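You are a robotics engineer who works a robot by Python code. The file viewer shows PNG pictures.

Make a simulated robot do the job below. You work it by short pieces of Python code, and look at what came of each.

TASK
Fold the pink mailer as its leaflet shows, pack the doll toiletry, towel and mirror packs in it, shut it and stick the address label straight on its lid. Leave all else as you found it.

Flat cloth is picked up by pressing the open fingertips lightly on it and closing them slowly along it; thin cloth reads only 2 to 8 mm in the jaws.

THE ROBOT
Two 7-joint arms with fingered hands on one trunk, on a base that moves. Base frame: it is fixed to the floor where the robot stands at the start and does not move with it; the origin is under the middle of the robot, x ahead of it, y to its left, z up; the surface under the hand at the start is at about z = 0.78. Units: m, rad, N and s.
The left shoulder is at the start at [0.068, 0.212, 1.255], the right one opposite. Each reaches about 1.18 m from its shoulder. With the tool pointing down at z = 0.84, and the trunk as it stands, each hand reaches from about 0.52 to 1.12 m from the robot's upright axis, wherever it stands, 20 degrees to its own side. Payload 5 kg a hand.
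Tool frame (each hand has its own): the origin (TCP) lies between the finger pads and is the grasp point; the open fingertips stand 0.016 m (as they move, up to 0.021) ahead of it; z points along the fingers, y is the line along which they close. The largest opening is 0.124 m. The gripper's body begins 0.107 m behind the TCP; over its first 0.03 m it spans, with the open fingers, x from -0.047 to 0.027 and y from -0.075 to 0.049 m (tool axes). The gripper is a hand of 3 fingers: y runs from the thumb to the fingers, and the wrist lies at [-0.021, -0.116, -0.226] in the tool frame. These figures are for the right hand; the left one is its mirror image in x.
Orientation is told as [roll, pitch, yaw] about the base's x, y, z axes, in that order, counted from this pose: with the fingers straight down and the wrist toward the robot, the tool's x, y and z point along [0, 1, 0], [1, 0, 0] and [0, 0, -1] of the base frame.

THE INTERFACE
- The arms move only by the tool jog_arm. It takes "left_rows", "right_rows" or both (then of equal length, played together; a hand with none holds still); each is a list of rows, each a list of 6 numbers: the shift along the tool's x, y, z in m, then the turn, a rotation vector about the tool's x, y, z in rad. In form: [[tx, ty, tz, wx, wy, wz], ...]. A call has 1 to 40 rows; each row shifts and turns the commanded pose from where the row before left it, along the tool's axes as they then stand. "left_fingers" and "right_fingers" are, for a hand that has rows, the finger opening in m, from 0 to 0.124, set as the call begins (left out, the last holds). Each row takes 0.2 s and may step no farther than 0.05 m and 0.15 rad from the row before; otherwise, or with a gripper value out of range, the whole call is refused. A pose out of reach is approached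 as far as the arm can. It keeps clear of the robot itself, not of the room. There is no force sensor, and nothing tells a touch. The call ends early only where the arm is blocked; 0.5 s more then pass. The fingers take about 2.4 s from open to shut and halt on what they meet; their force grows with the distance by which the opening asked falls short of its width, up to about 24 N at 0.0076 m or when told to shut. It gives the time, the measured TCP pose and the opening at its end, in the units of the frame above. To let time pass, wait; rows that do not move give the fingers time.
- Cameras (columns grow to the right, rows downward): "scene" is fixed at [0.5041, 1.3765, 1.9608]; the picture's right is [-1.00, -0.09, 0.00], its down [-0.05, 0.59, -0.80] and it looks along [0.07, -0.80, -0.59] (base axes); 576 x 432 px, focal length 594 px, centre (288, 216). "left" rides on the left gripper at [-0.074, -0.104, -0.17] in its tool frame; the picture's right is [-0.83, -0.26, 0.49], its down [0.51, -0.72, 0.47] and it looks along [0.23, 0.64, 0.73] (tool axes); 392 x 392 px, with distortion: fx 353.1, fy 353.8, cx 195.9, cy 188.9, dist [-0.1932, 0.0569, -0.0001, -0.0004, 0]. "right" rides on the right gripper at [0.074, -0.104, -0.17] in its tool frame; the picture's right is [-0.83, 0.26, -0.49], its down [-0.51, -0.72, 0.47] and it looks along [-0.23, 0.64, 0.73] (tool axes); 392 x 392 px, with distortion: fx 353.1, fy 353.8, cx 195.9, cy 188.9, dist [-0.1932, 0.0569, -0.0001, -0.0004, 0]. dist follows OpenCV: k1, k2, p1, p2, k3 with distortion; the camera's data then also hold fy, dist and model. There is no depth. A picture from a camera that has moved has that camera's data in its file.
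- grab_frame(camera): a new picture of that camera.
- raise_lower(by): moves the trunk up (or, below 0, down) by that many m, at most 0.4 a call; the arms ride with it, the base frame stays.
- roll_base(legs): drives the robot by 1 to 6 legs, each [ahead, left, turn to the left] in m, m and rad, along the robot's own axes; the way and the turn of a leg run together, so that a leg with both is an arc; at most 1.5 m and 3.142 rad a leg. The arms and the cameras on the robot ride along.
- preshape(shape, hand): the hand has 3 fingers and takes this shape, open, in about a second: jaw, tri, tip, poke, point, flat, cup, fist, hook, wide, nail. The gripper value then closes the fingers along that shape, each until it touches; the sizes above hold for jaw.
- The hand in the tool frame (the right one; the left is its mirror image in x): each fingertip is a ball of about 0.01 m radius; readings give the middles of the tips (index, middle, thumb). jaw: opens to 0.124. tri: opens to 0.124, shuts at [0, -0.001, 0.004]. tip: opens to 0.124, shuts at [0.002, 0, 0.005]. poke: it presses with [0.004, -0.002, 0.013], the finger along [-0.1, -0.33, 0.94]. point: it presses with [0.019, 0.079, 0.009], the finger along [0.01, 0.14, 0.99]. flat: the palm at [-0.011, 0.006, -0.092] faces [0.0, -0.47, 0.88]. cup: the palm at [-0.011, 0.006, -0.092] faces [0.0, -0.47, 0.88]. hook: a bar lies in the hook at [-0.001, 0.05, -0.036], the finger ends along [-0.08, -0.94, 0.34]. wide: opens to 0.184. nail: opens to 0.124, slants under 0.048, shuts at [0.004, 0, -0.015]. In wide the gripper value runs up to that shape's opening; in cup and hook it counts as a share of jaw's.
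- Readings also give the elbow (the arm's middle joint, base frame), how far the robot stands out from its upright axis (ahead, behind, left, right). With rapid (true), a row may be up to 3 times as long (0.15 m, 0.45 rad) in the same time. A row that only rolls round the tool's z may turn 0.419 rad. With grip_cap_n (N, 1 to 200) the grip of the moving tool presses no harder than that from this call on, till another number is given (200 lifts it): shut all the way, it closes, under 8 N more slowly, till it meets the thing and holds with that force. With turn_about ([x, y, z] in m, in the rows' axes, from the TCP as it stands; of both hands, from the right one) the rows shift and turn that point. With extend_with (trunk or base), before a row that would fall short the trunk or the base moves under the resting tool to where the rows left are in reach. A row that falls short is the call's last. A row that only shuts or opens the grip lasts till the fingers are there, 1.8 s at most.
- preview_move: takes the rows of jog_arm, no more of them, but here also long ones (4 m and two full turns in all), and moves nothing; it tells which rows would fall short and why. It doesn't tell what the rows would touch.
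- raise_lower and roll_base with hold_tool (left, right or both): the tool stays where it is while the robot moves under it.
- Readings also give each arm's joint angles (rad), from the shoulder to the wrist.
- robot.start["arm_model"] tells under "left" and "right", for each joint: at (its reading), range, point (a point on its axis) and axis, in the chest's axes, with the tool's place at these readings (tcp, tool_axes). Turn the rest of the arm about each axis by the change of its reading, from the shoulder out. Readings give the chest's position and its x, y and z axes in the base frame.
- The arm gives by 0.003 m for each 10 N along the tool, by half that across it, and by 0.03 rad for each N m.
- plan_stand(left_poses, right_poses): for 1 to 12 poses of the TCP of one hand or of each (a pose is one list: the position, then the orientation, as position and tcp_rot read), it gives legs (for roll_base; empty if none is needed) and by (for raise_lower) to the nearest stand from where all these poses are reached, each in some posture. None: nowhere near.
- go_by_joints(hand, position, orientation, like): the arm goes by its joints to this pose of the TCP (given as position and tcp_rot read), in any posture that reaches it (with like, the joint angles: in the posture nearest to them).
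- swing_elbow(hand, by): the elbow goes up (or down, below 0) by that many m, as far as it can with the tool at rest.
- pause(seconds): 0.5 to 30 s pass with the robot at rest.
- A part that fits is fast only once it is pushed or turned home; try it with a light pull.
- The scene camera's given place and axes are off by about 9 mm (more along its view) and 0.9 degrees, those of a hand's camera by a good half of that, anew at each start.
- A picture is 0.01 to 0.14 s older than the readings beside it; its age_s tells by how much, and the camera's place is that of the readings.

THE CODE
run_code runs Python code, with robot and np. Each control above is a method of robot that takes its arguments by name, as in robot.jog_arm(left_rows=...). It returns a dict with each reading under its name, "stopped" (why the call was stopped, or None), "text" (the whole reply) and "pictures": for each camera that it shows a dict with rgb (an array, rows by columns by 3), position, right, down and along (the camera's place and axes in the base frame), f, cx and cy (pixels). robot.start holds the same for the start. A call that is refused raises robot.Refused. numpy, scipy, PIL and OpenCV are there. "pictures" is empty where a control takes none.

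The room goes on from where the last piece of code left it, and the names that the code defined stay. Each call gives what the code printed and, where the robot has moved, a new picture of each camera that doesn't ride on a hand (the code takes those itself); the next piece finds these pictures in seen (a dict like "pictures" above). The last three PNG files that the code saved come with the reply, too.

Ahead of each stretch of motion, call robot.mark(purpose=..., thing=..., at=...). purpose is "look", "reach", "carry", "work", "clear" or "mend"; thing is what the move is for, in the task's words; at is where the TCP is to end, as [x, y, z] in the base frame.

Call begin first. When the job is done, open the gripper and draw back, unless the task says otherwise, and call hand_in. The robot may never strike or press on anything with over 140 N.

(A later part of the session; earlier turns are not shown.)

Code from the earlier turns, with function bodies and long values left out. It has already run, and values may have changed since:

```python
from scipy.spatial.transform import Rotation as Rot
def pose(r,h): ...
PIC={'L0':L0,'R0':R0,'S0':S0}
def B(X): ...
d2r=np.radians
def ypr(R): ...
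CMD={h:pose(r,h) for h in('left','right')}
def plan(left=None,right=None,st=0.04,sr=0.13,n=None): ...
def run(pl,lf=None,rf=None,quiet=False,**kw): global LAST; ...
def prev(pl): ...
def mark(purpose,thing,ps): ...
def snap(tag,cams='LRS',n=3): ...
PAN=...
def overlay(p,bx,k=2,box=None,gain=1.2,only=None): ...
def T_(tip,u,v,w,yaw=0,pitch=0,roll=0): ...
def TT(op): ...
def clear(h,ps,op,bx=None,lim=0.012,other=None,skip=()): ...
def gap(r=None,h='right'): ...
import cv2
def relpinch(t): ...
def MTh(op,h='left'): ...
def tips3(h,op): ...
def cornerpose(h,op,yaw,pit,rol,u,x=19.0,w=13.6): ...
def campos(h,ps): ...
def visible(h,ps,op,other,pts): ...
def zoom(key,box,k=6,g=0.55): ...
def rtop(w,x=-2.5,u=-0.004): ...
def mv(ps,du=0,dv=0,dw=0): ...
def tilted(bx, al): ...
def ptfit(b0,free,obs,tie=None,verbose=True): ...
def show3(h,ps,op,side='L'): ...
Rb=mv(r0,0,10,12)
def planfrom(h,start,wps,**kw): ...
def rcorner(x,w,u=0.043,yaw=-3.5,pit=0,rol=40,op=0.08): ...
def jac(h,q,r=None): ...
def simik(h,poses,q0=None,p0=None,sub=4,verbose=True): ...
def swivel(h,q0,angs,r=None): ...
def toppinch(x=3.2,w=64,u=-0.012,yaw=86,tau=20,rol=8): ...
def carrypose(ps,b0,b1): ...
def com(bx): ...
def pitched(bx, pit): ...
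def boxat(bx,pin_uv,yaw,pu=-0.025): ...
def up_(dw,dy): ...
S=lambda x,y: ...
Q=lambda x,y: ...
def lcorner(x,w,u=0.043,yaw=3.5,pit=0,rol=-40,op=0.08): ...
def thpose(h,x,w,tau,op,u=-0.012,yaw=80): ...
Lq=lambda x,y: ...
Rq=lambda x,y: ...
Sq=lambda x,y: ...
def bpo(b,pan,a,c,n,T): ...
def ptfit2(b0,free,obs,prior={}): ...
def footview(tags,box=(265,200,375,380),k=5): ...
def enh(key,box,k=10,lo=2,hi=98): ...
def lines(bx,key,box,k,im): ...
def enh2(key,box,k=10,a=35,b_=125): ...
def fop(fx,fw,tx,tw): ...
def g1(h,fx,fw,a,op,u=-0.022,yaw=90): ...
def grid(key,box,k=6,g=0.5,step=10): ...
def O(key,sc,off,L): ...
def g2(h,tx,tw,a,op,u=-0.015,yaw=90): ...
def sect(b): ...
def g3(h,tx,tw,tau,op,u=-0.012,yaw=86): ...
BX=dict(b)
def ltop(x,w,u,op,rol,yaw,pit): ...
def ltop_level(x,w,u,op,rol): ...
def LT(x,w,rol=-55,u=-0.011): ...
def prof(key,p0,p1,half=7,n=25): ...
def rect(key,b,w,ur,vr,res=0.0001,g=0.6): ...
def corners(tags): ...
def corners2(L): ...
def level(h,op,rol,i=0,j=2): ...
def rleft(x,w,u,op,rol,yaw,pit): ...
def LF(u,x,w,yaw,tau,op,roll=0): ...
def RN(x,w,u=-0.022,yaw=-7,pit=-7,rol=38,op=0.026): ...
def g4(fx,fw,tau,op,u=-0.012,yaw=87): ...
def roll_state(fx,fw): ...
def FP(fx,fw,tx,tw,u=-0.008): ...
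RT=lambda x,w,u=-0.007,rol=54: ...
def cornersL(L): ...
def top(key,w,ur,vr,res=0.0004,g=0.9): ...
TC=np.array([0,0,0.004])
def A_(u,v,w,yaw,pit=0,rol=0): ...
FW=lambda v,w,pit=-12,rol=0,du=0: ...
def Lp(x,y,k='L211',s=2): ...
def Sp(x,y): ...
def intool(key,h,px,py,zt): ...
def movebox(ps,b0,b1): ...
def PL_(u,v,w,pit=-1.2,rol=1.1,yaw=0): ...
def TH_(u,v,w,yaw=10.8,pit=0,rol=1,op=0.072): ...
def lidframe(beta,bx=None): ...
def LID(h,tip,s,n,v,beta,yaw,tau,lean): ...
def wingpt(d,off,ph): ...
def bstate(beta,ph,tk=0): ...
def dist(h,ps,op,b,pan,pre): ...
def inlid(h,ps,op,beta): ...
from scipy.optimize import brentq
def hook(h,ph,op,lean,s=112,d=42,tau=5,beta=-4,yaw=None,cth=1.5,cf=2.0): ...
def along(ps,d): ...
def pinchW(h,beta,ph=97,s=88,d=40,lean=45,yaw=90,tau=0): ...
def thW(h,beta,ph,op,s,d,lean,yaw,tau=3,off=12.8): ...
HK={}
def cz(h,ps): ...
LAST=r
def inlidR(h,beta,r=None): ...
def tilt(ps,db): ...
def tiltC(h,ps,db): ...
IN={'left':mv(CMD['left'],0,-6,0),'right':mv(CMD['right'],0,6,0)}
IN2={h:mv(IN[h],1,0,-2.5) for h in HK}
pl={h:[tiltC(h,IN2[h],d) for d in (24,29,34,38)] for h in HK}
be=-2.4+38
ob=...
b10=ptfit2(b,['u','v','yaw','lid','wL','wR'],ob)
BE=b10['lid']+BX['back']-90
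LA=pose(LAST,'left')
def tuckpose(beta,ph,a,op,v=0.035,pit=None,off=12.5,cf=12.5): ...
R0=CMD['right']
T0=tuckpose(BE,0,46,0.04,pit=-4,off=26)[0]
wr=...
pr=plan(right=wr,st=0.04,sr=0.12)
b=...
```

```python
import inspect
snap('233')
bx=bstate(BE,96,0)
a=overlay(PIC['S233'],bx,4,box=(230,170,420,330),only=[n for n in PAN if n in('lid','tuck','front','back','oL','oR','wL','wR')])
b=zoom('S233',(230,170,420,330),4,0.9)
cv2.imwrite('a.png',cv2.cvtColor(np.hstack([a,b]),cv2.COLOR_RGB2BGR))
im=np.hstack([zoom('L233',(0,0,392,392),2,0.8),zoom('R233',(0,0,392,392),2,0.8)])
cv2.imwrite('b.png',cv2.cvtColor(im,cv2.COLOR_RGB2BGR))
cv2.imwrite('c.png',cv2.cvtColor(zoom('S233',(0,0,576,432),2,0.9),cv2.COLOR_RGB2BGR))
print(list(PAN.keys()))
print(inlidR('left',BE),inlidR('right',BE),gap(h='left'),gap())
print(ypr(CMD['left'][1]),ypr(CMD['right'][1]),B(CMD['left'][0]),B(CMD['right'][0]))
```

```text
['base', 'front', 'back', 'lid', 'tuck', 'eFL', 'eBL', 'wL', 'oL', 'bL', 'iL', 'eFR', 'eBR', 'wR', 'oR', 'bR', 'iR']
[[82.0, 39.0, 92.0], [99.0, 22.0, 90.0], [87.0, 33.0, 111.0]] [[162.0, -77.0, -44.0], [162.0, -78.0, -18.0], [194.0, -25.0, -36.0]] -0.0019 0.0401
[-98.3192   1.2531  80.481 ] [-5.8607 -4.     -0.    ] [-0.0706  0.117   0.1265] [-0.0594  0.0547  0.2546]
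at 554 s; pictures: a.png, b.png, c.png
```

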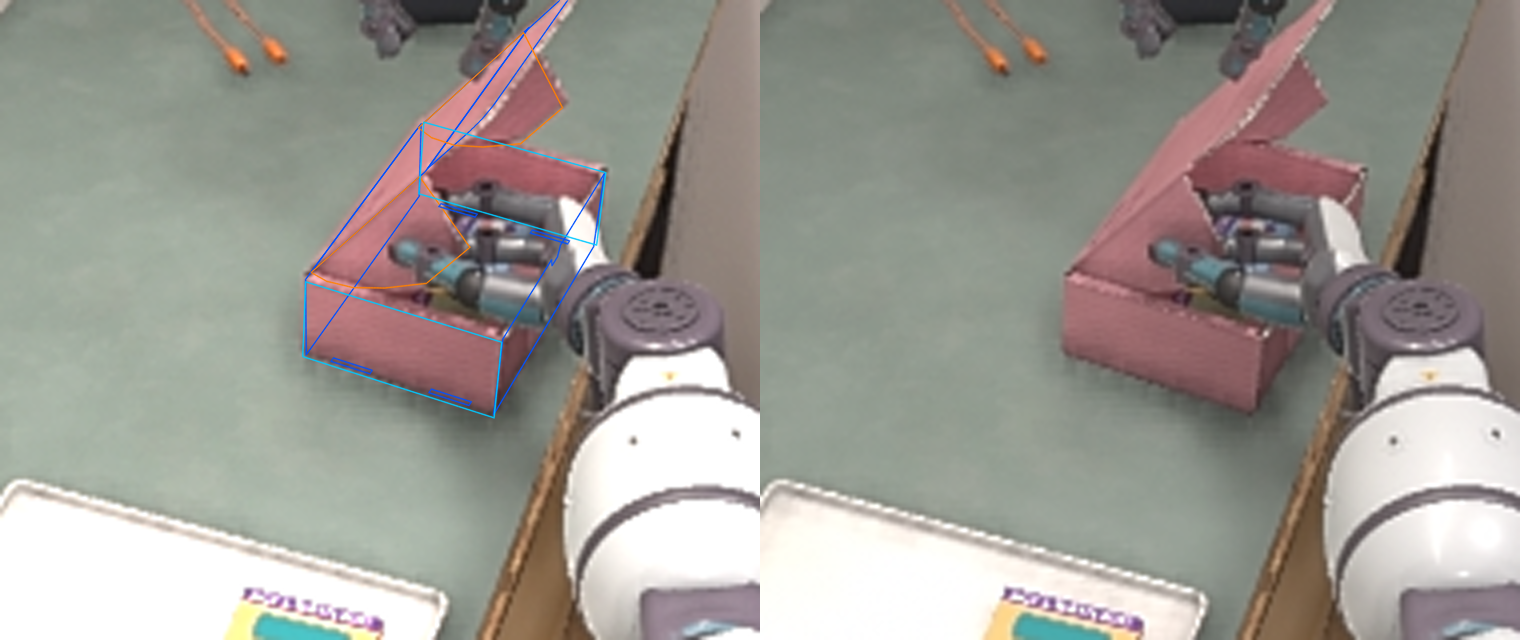

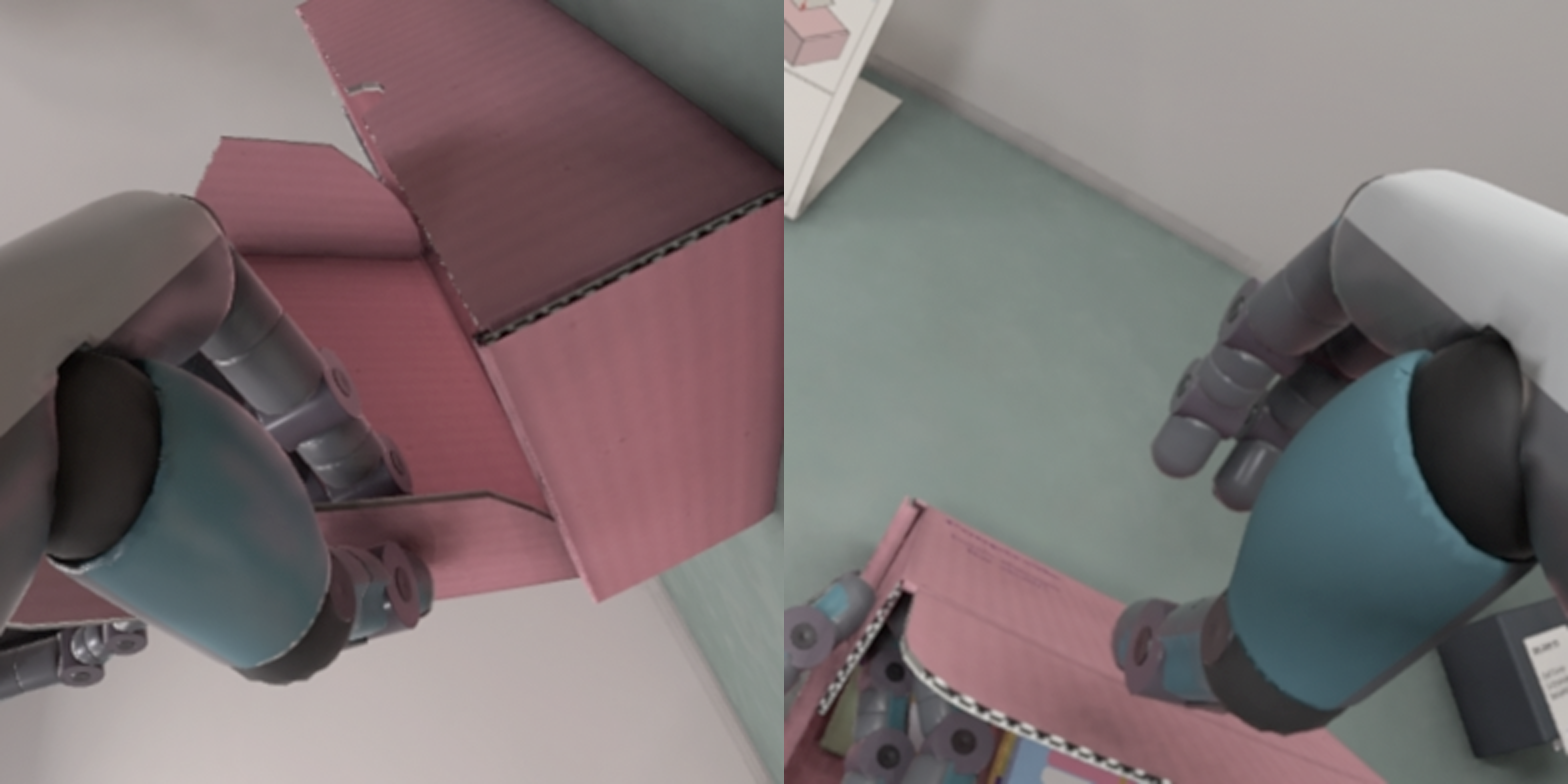

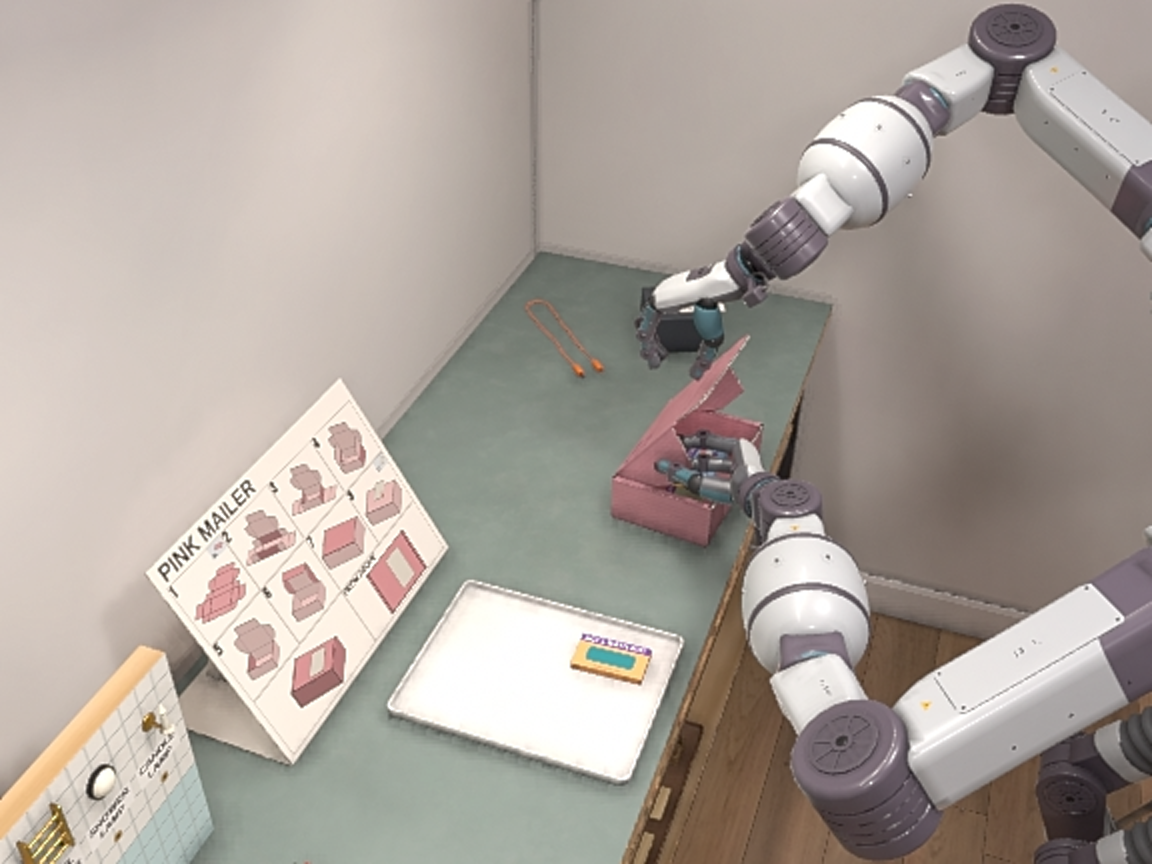

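```python
seq=[(0,46,-4),(12,45,-4),(24,44,-3),(36,43,-2),(48,41,0),(60,39,2),(70,38,4)]
WP=[]
for ph,a,pit in seq:
    ps,_=tuckpose(BE,ph,a,0.04,pit=pit); WP.append(ps)
    print(ph,B(ps[0]).round(3),inlid('right',ps,0.04,BE),clear('right',ps,0.04,bx=bstate(BE,96,ph),other=(CMD['left'],0.0)),'| L:',clear('left',CMD['left'],0.0,bx=bstate(BE,96,ph),skip=('wL',)))
print(tuckpose(BE,70,38,0.04)[1], tuckpose(BE,80,36,0.04)[1])
pl=plan(right=WP,st=0.012,sr=0.08); print(len(pl['right']))
prev(pl)
simik('right',WP);
```

```text
0 [-0.07   0.056  0.247] [[163.0, -64.0, -44.0], [163.0, -64.0, -19.0], [194.0, -12.0, -35.0]] thT-tuck:1 | L: midT-lid:9
12 [-0.079  0.057  0.242] [[163.0, -54.0, -44.0], [163.0, -54.0, -19.0], [195.0, -3.0, -35.0]] thT-tuck:1 | L: midT-lid:9
24 [-0.085  0.057  0.235] [[161.0, -44.0, -44.0], [161.0, -44.0, -19.0], [194.0, 6.0, -35.0]] thT-tuck:1 | L: midT-lid:9
36 [-0.091  0.058  0.227] [[157.0, -35.0, -44.0], [157.0, -35.0, -19.0], [191.0, 15.0, -35.0]] thT-tuck:1 | L: midT-lid:9
48 [-0.093  0.058  0.217] [[150.0, -27.0, -44.0], [150.0, -27.0, -19.0], [185.0, 22.0, -35.0]] thT-tuck:1 | L: midT-lid:9
60 [-0.094  0.058  0.208] [[142.0, -20.0, -44.0], [142.0, -20.0, -19.0], [179.0, 28.0, -35.0]] thT-tuck:1 midT-lid:9 | L: midT-lid:9
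70 [-0.094  0.058  0.2  ] [[135.0, -15.0, -44.0], [135.0, -15.0, -19.0], [173.0, 31.0, -35.0]] thT-tuck:1 idxT-lid:4 | L: mid-tuck:9 midT-lid:9
7.320184511954723 4.690363899162746
6
every row is in reach
right fingertips at the last pose, as now bent (base frame): [[0.483, -0.062, 0.972], [0.474, -0.086, 0.972], [0.423, -0.049, 0.977]]
0 [-6. -4.  0.] [-0.68  2.36  0.98  2.02  0.97 -1.08  1.57] dq 0.03 elbow [-0.41 -0.31  0.62] wrist [-0.2   0.05  0.46]
1 [-6. -4.  0.] [-0.68  2.35  0.97  2.04  0.95 -1.08  1.59] dq 0.02 elbow [-0.41 -0.31  0.61] wrist [-0.21  0.05  0.46]
2 [-6. -3.  0.] [-0.69  2.35  0.97  2.05  0.96 -1.09  1.59] dq 0.01 elbow [-0.41 -0.31  0.61] wrist [-0.21  0.05  0.45]
3 [-6. -2.  0.] [-0.7   2.35  0.97  2.05  0.97 -1.08  1.59] dq 0.01 elbow [-0.41 -0.31  0.61] wrist [-0.21  0.05  0.45]
4 [-6.  0.  0.] [-0.71  2.36  0.96  2.04  1.   -1.07  1.57] dq 0.03 elbow [-0.41 -0.31  0.61] wrist [-0.21  0.05  0.44]
5 [-6.  2.  0.] [-0.72  2.36  0.96  2.02  1.04 -1.06  1.55] dq 0.04 elbow [-0.4  -0.31  0.6 ] wrist [-0.2   0.05  0.44]
6 [-6.  4.  0.] [-0.73  2.37  0.96  1.99  1.08 -1.05  1.52] dq 0.04 elbow [-0.4  -0.31  0.6 ] wrist [-0.19  0.05  0.43]
at 554 s; pictures: scene
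```

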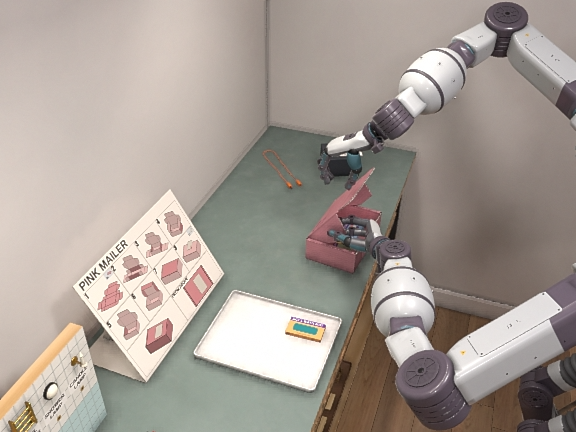

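```python
mark('work','fold the tuck of the mailer lid',WP[-1])
pl=plan(right=WP[:5],st=0.010,sr=0.08); pl['left']=[CMD['left']]*len(pl['right'])
r=run(pl)
snap('234')
def view(tag,bx=None,box=(270,150,420,300),k=5,only=('lid','tuck','front','back','oL','oR','wL','wR')):
    a=overlay(PIC['S'+tag],bx,k,box=box,only=only); b=zoom('S'+tag,box,k,0.9)
    cv2.imwrite('a.png',cv2.cvtColor(np.hstack([a,b]),cv2.COLOR_RGB2BGR))
    im=np.hstack([zoom('L'+tag,(0,0,392,392),2,0.8),zoom('R'+tag,(0,0,392,392),2,0.8)])
    cv2.imwrite('b.png',cv2.cvtColor(im,cv2.COLOR_RGB2BGR))
view('234',bstate(BE,96,48))
print(inlidR('left',BE),inlidR('right',BE))
```

```text
t 555.5 stopped None
right [-0.0932  0.0579  0.2187] [-6.3 -0.3  0.6] err mm [-0.2 -0.2  1.4] deg 0.8 open 0.0399 elbow [-0.41 -0.32  0.6 ] q [-0.693, 2.351, 0.969, 2.046, 1.002, -1.079, 1.585]
   tips [[-0.0624, 0.0638, 0.2135], [-0.065, 0.0387, 0.2138], [-0.1241, 0.062, 0.2139]]
left [-0.0752  0.1162  0.1256] [-98.1   1.4  80.7] err mm [-4.6 -0.8 -0.9] deg 0.4 open 0.0 elbow [-0.43  0.67  0.24] q [1.408, 0.609, -1.484, 1.923, -0.405, -0.501, -0.023]
   tips [[-0.0719, 0.1119, 0.1169], [-0.0689, 0.1095, 0.1401], [-0.0707, 0.1312, 0.1222]]
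EXTRA ["left joints allow a turn about the tool's z of: [1.92, -4.887]", "right joints allow a turn about the tool's z of: [1.222, -2.967]"]
[[79.0, 40.0, 91.0], [97.0, 24.0, 89.0], [84.0, 37.0, 110.0]] [[150.0, -27.0, -44.0], [151.0, -27.0, -18.0], [186.0, 23.0, -36.0]]
at 556 s; pictures: scene, a.png, b.png
```

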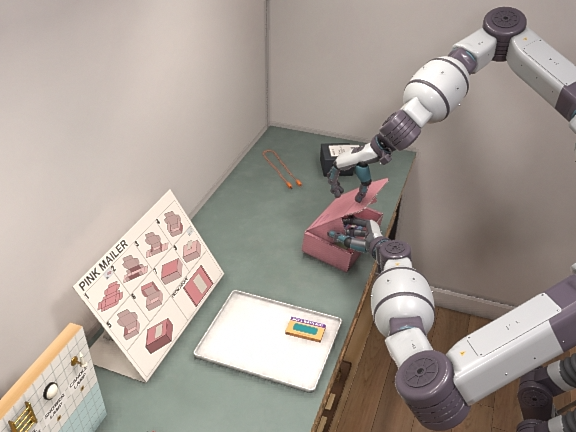

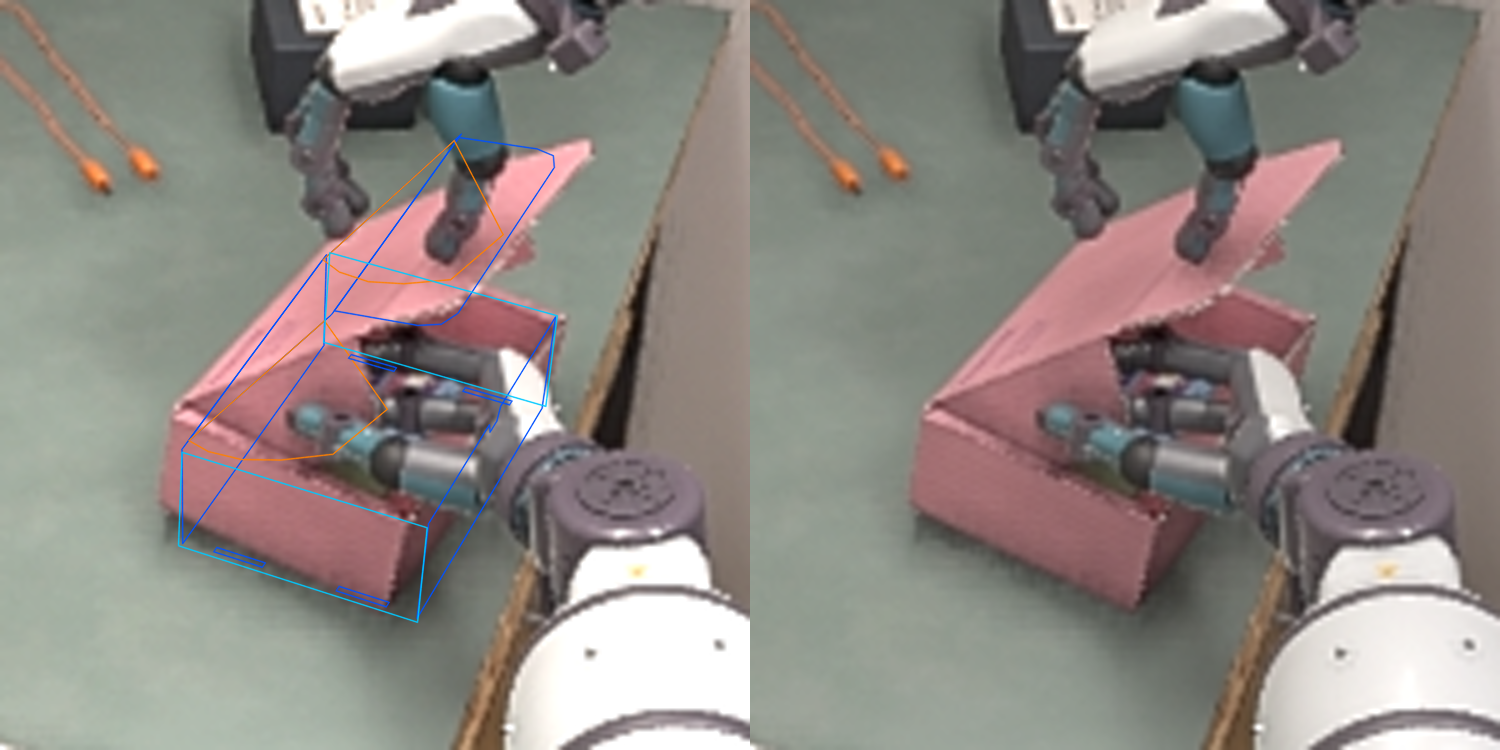

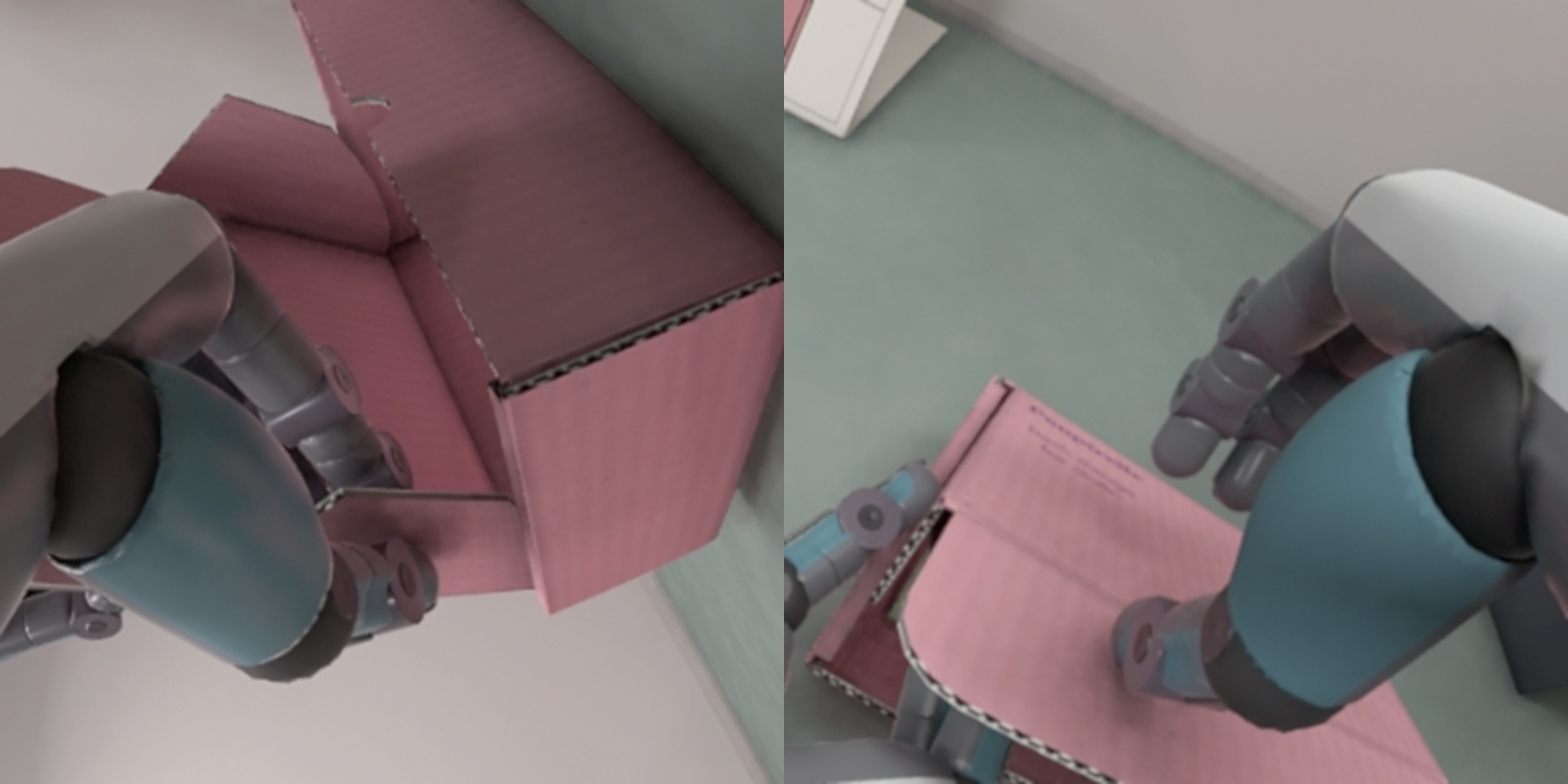

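```python
for n in ['lid','tuck','wL','oL','front','back','base']: print(n,PAN[n])
cv2.imwrite('a.png',cv2.cvtColor(zoom('S234',(295,170,400,280),10,0.9),cv2.COLOR_RGB2BGR))
cv2.imwrite('b.png',cv2.cvtColor(zoom('L234',(0,0,392,392),3,0.7),cv2.COLOR_RGB2BGR))
cv2.imwrite('c.png',cv2.cvtColor(zoom('R234',(0,160,392,392),4,0.8),cv2.COLOR_RGB2BGR))
```

```text
lid ('back', ((0.1485, 0), (0, -1, 0)), [(0.1485, -0.105), (0.297, -0.105), (0.297, 0.105), (0.1485, 0.105)])
tuck ('lid', ((0.297, 0), (0, -1, 0)), [(0.297, -0.101), (0.347, -0.101), (0.359, -0.096), (0.364, -0.083), (0.364, 0.083), (0.359, 0.096), (0.347, 0.101), (0.297, 0.101)])
wL ('lid', ((0, 0.105), (1, 0, 0)), [(0.15, 0.105), (0.153, 0.118), (0.165, 0.135), (0.185, 0.151), (0.2146, 0.1685), (0.2683, 0.1685), (0.29, 0.105)])
oL ('base', ((0, 0.116), (1, 0, 0)), [(-0.0775, 0.116), (-0.0775, 0.1885), (0.0775, 0.1885), (0.0775, 0.116)])
front ('base', ((-0.076, 0), (0, 1, 0)), [(-0.076, -0.113), (-0.1495, -0.113), (-0.1495, -0.01), (-0.141, -0.006), (-0.141, 0.006), (-0.1495, 0.01), (-0.1495, 0.113), (-0.076, 0.113)])
back ('base', ((0.076, 0), (0, -1, 0)), [(0.076, -0.113), (0.1485, -0.113), (0.1485, 0.113), (0.076, 0.113)])
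base (None, None, [(-0.076, -0.116), (0.076, -0.116), (0.076, 0.116), (-0.076, 0.116)])
at 556 s; pictures: a.png, b.png, c.png
```

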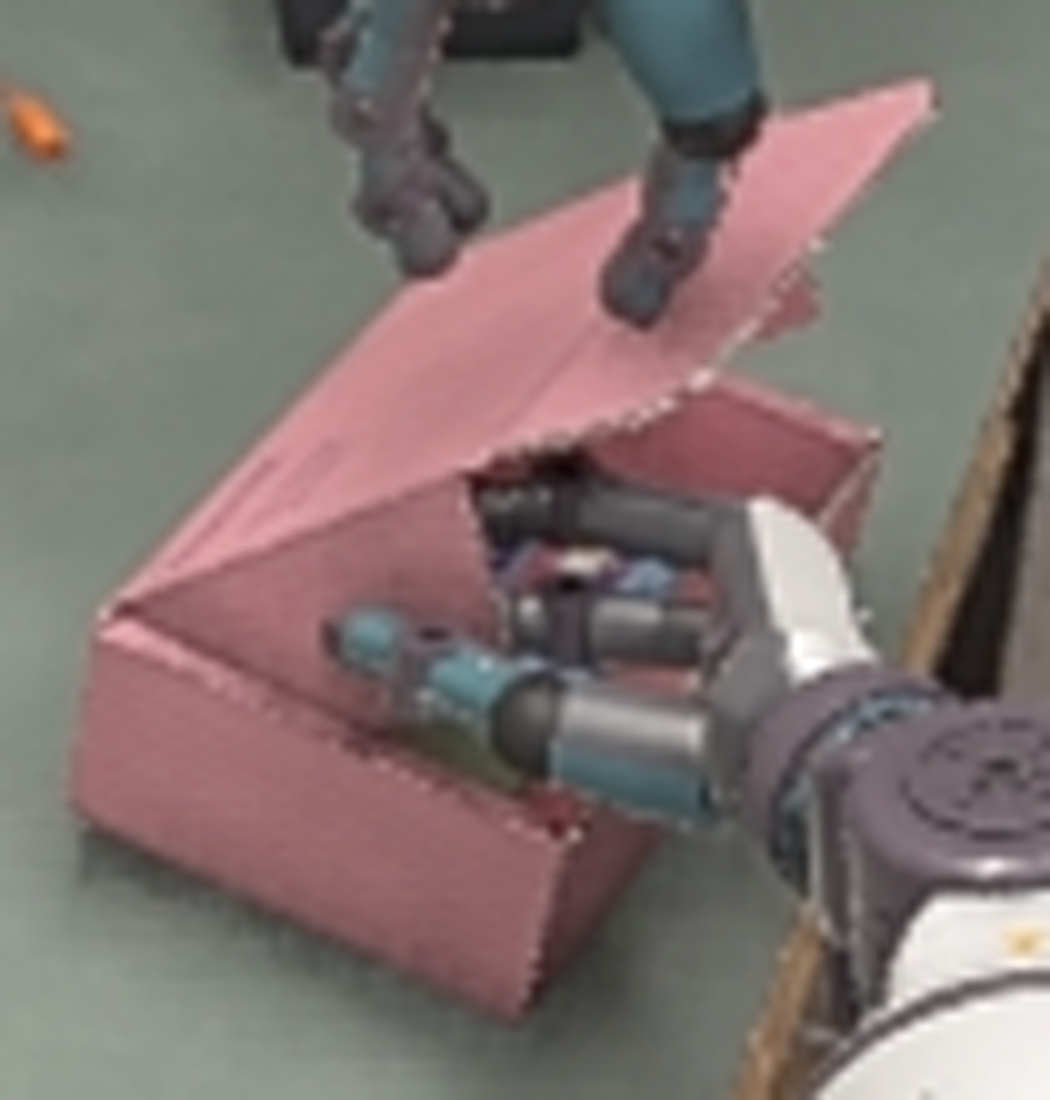

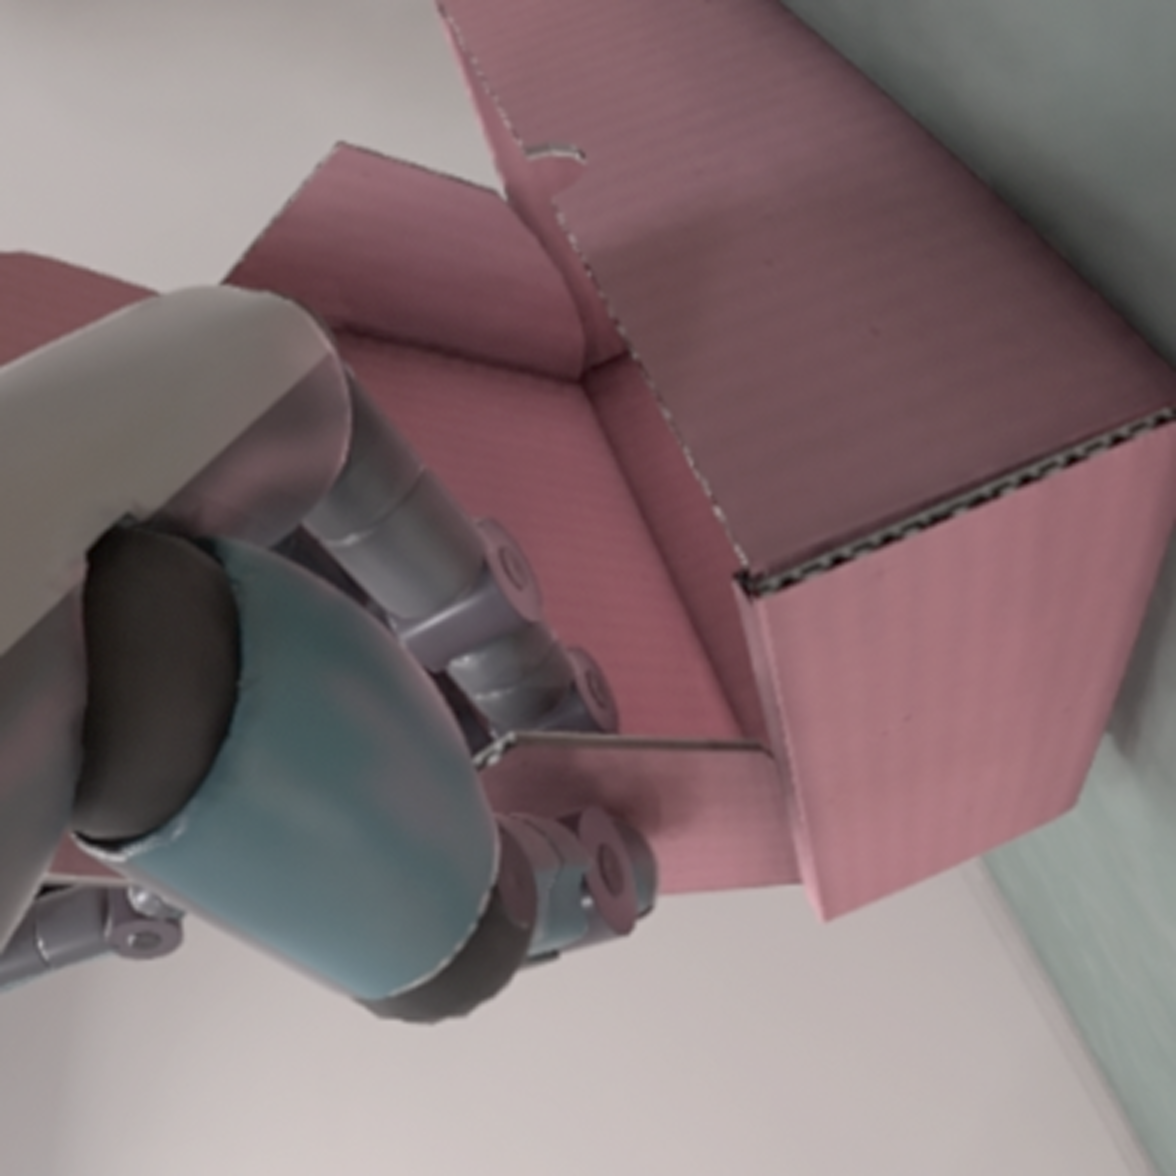

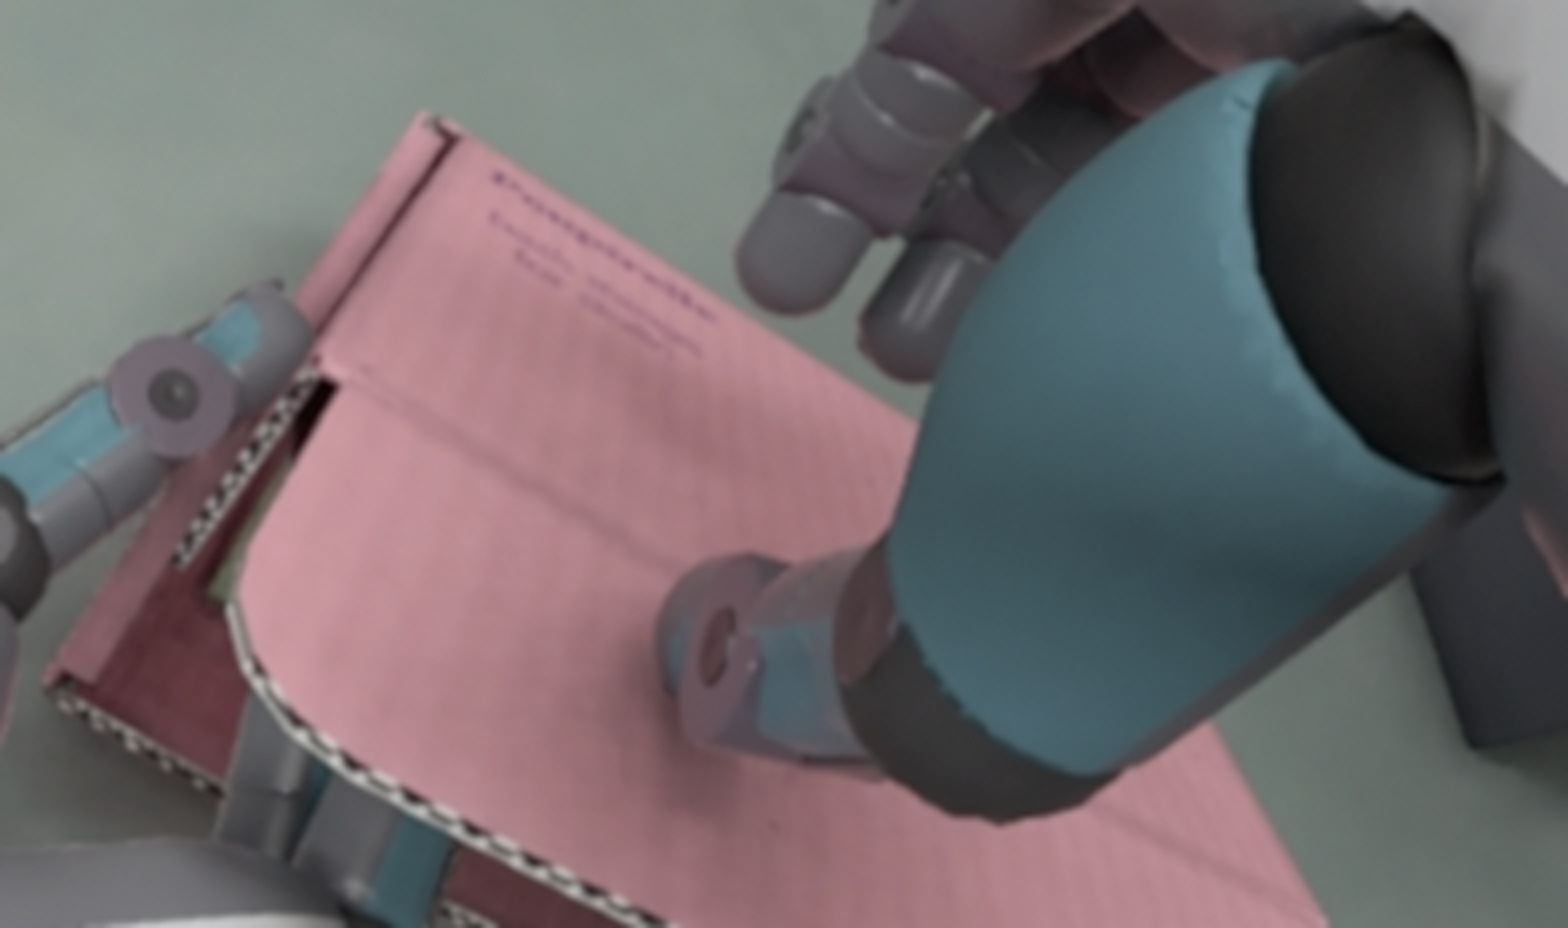

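```python
obs=O('S234',10,(0,0,295,170),[('oL',0.0775,0.116,-0.001,70,803),('oL',-0.0775,0.116,-0.001,520,1022),('oL',0.0775,0.1885,-0.001,98,635),('oL',-0.0775,0.1885,-0.001,565,845),('oR',-0.0775,-0.1885,0,878,435),('lid',0.297,0.105,0,470,478),('tuck',0.353,-0.0985,0,928,85),('tuck',0.364,0.083,0,712,375)])
obs+=O('L234',3,(0,0),[('oL',-0.0775,0.1885,-0.001,757,595),('oL',0.0775,0.1885,-0.001,826,920),('oL',0.0775,0.116,-0.001,1076,808),('wR',0.2683,-0.1685,0,339,143),('lid',0.1485,-0.105,0.001,583,380),('wL',0.2683,0.1685,0,512,738),('tuck',0.347,-0.101,0,22,253)])
obs+=O('R234',4,(0,0,0,160),[('oL',0.0775,0.1885,-0.001,422,112),('oL',-0.0775,0.1885,-0.001,45,685),('lid',0.297,0.105,-0.001,322,360),('tuck',0.297,0.101,-0.001,340,382),('tuck',0.347,0.101,-0.001,236,600),('tuck',0.359,0.096,-0.001,255,672),('tuck',0.364,0.083,-0.001,310,735),('wL',0.2683,0.1685,0,178,562)])
b0=dict(bstate(50,96,12),pitch=-8,w=0.012)
B4=ptfit2(b0,['u','v','w','yaw','pitch','roll','lid','tuck','wL','wR'],obs)
view('234',B4)
for h,op in(('left',0.0),('right',0.04)): print(h,clear(h,pose(LAST,h),op,bx=B4,lim=0.02))
```

```text
{'u': np.float64(-0.0725), 'v': np.float64(0.0143), 'w': np.float64(0.0088), 'yaw': np.float64(-10.1467), 'pitch': np.float64(-6.4527), 'roll': np.float64(0.1647), 'lid': np.float64(46.0164), 'tuck': np.float64(4.522), 'wL': np.float64(87.6203), 'wR': np.float64(91.8355)} [[0.6, 0.9], [0.9, 0.6], [0.8, -0.2], [0.8, 0.5], [1.0, 0.8], [1.8, -0.6], [0.3, 0.1], [-0.1, 0.5], [-0.5, -3.4], [-1.1, -0.4], [-0.7, 0.5], [1.2, -0.2], [-0.5, 0.6], [0.4, -0.6], [3.0, -1.0], [0.4, -0.6], [-0.1, 0.2], [-0.4, -0.5], [0.9, -2.3], [-1.1, -8.5], [-4.7, -5.0], [4.6, 1.5], [-1.4, 0.4]]
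left thT-wL:-7 midT-lid:5
right thT-tuck:4
at 556 s; pictures: a.png, b.png
```

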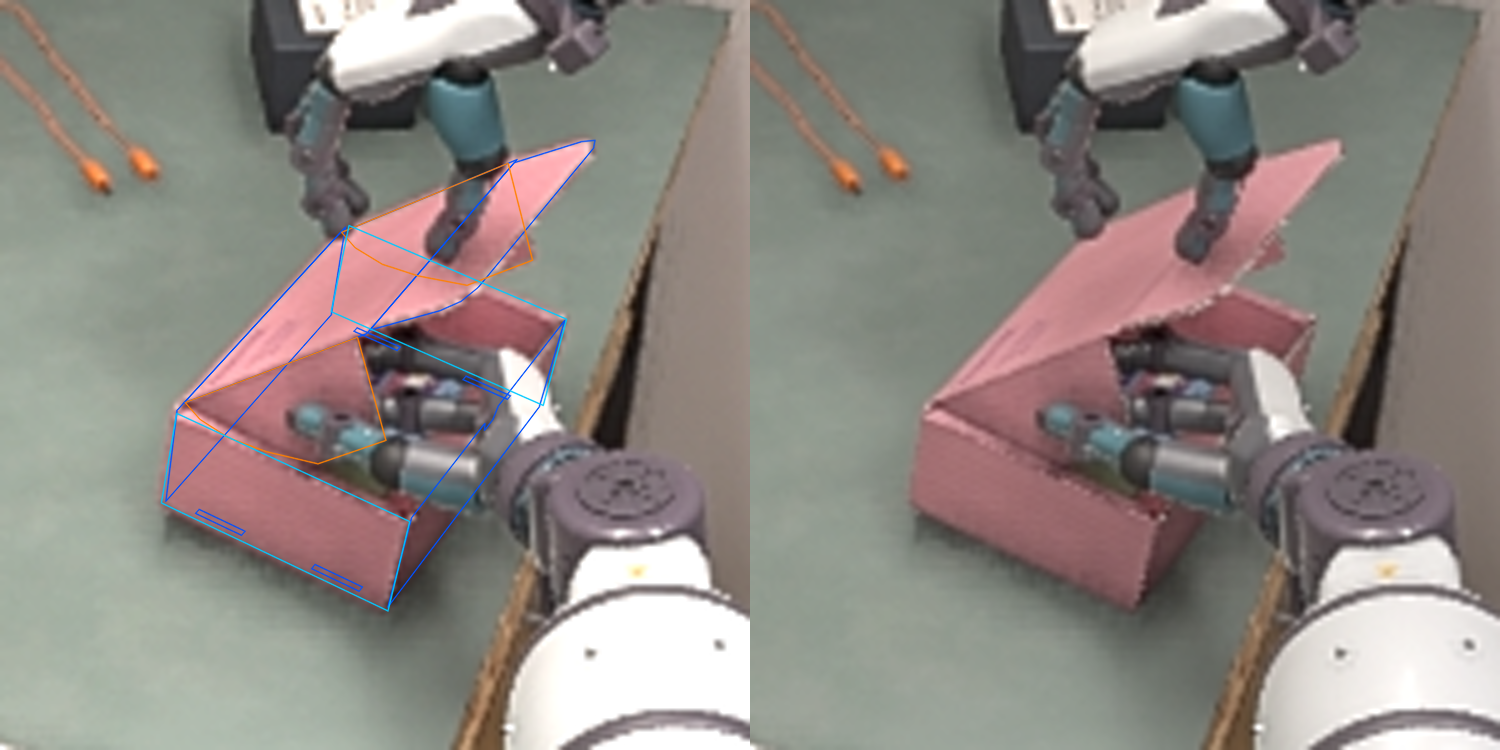

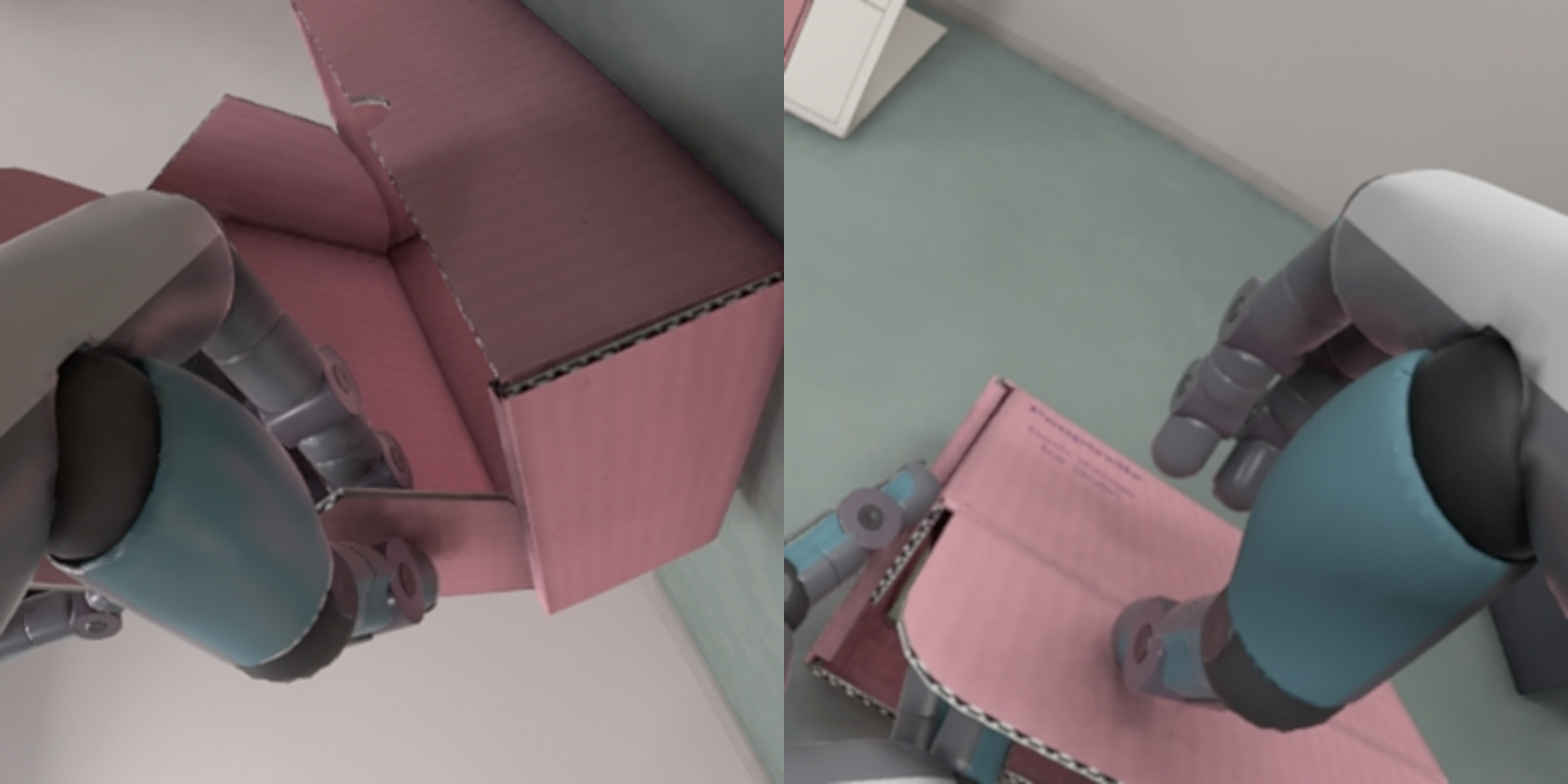

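```python
BX_old=dict(BX)
BX=dict(BX,u=-0.072,v=0.0143,yaw=-10.1,pitch=0,roll=0,w=0)
pr=pose(LAST,'right'); plf=pose(LAST,'left')
for be in (46,48,50,52,54):
    print(be,clear('right',pr,0.04,bx=bstate(be,90,3),lim=0.03),inlidR('right',be),inlidR('left',be))
be=50
L1=mv((CMD['left'][0],Rot.from_euler('z',d2r(-4)).as_matrix()@CMD['left'][1]),-20,0,-2)
print(ypr(L1[1]),inlid('left',mv(L1,-4,0,0),0,be))
for ph in (0,40,50,55,60,65,70): print(ph,clear('left',mv(L1,-4,0,-1),0.0,bx=bstate(be,90,ph),lim=0.02,skip=('wL',)))
for dw in (-6,-10):
  for ph in (55,60,65,70): print(dw,ph,clear('left',mv(L1,-4,0,dw),0.0,bx=bstate(be,90,ph),lim=0.02,skip=('wL',)),inlid('left',mv(L1,-4,0,dw),0,be))
```

```text
46 thT-tuck:-3 [[153.0, -46.0, -50.0], [151.0, -47.0, -25.0], [196.0, -4.0, -38.0]] [[98.0, 36.0, 96.0], [112.0, 17.0, 94.0], [103.0, 34.0, 115.0]]
48 thT-tuck:3 [[151.0, -51.0, -50.0], [150.0, -53.0, -25.0], [196.0, -11.0, -38.0]] [[99.0, 33.0, 96.0], [112.0, 13.0, 94.0], [105.0, 30.0, 115.0]]
50 thT-tuck:10 [[149.0, -56.0, -50.0], [148.0, -58.0, -25.0], [195.0, -18.0, -38.0]] [[100.0, 29.0, 96.0], [113.0, 9.0, 94.0], [106.0, 26.0, 115.0]]
52 thT-tuck:17 [[147.0, -61.0, -50.0], [146.0, -63.0, -25.0], [195.0, -25.0, -38.0]] [[101.0, 26.0, 96.0], [113.0, 5.0, 94.0], [106.0, 23.0, 115.0]]
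54 thT-tuck:24 [[145.0, -67.0, -50.0], [143.0, -68.0, -25.0], [194.0, -31.0, -38.0]] [[102.0, 22.0, 96.0], [113.0, 1.0, 94.0], [107.0, 19.0, 115.0]]
[-102.3192    1.2531   80.481 ] [[115.0, 44.0, 92.0], [128.0, 23.0, 91.0], [120.0, 36.0, 112.0]]
0 midT-lid:12 midT-tuck:20
40 mid-tuck:5 midT-lid:12
50 mid-tuck:-6 midT-lid:12
55 mid-tuck:-9 midT-lid:12
60 mid-tuck:-11 midT-lid:12
65 mid-tuck:-11 midT-lid:12
70 mid-tuck:-12 midT-lid:12
-6 55 mid-tuck:-6 midT-lid:16 [[111.0, 49.0, 92.0], [124.0, 27.0, 91.0], [116.0, 41.0, 112.0]]
-6 60 mid-tuck:-10 midT-lid:16 [[111.0, 49.0, 92.0], [124.0, 27.0, 91.0], [116.0, 41.0, 112.0]]
-6 65 mid-tuck:-10 midT-lid:16 [[111.0, 49.0, 92.0], [124.0, 27.0, 91.0], [116.0, 41.0, 112.0]]
-6 70 mid-tuck:-11 midT-lid:16 [[111.0, 49.0, 92.0], [124.0, 27.0, 91.0], [116.0, 41.0, 112.0]]
-10 55 mid-tuck:-2 midT-lid:19 [[109.0, 52.0, 92.0], [121.0, 31.0, 91.0], [114.0, 44.0, 112.0]]
-10 60 mid-tuck:-6 midT-lid:19 [[109.0, 52.0, 92.0], [121.0, 31.0, 91.0], [114.0, 44.0, 112.0]]
-10 65 mid-tuck:-12 midT-lid:19 [[109.0, 52.0, 92.0], [121.0, 31.0, 91.0], [114.0, 44.0, 112.0]]
-10 70 mid-tuck:-11 midT-lid:19 [[109.0, 52.0, 92.0], [121.0, 31.0, 91.0], [114.0, 44.0, 112.0]]
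at 556 s; pictures: none, as the robot has not moved
```

```python
BX=dict(BX_old)
H1=tuckpose(BE,0,42,0.04,v=0.037,pit=-4,off=15)[0]
H2=tuckpose(BE,0,55,0.04,v=0.075,pit=-6,off=20)[0]
pl=plan(right=[WP[2],H1,H2],st=0.016,sr=0.08); pl['left']=[CMD['left']]*len(pl['right'])
prev(pl)
mark('mend','let the mailer settle and move the thumb to the edge of the tuck',H2)
r=run(pl)
snap('235'); view('235',bstate(BE,96,0))
```

```text
every row is in reach
left fingertips at the last pose, as now bent (base frame): [[0.488, -0.015, 0.898], [0.491, -0.018, 0.921], [0.494, 0.003, 0.904]]
right fingertips at the last pose, as now bent (base frame): [[0.52, -0.034, 1.037], [0.511, -0.057, 1.037], [0.46, -0.021, 1.032]]
t 557.3 stopped None
right [-0.0649  0.0962  0.2585] [-5.8 -6.2  0.1] err mm [ 0.7  0.6 -1. ] deg 0.2 open 0.0405 elbow [-0.39 -0.28  0.62] q [-0.693, 2.428, 1.014, 2.016, 0.944, -1.122, 1.642]
   tips [[-0.0338, 0.1023, 0.2564], [-0.0362, 0.0771, 0.2569], [-0.0961, 0.0987, 0.251]]
left [-0.0744  0.1178  0.1265] [-98.    1.4  80.7] err mm [-3.8  0.7 -0. ] deg 0.4 open 0.0 elbow [-0.43  0.67  0.24] q [1.4, 0.607, -1.482, 1.915, -0.41, -0.497, -0.019]
   tips [[-0.0722, 0.115, 0.1175], [-0.068, 0.111, 0.141], [-0.0683, 0.1332, 0.1244]]
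EXTRA ["left joints allow a turn about the tool's z of: [3.491, -4.887]", "right joints allow a turn about the tool's z of: [0.873, -0.873]"]
at 557 s; pictures: scene, a.png, b.png
```

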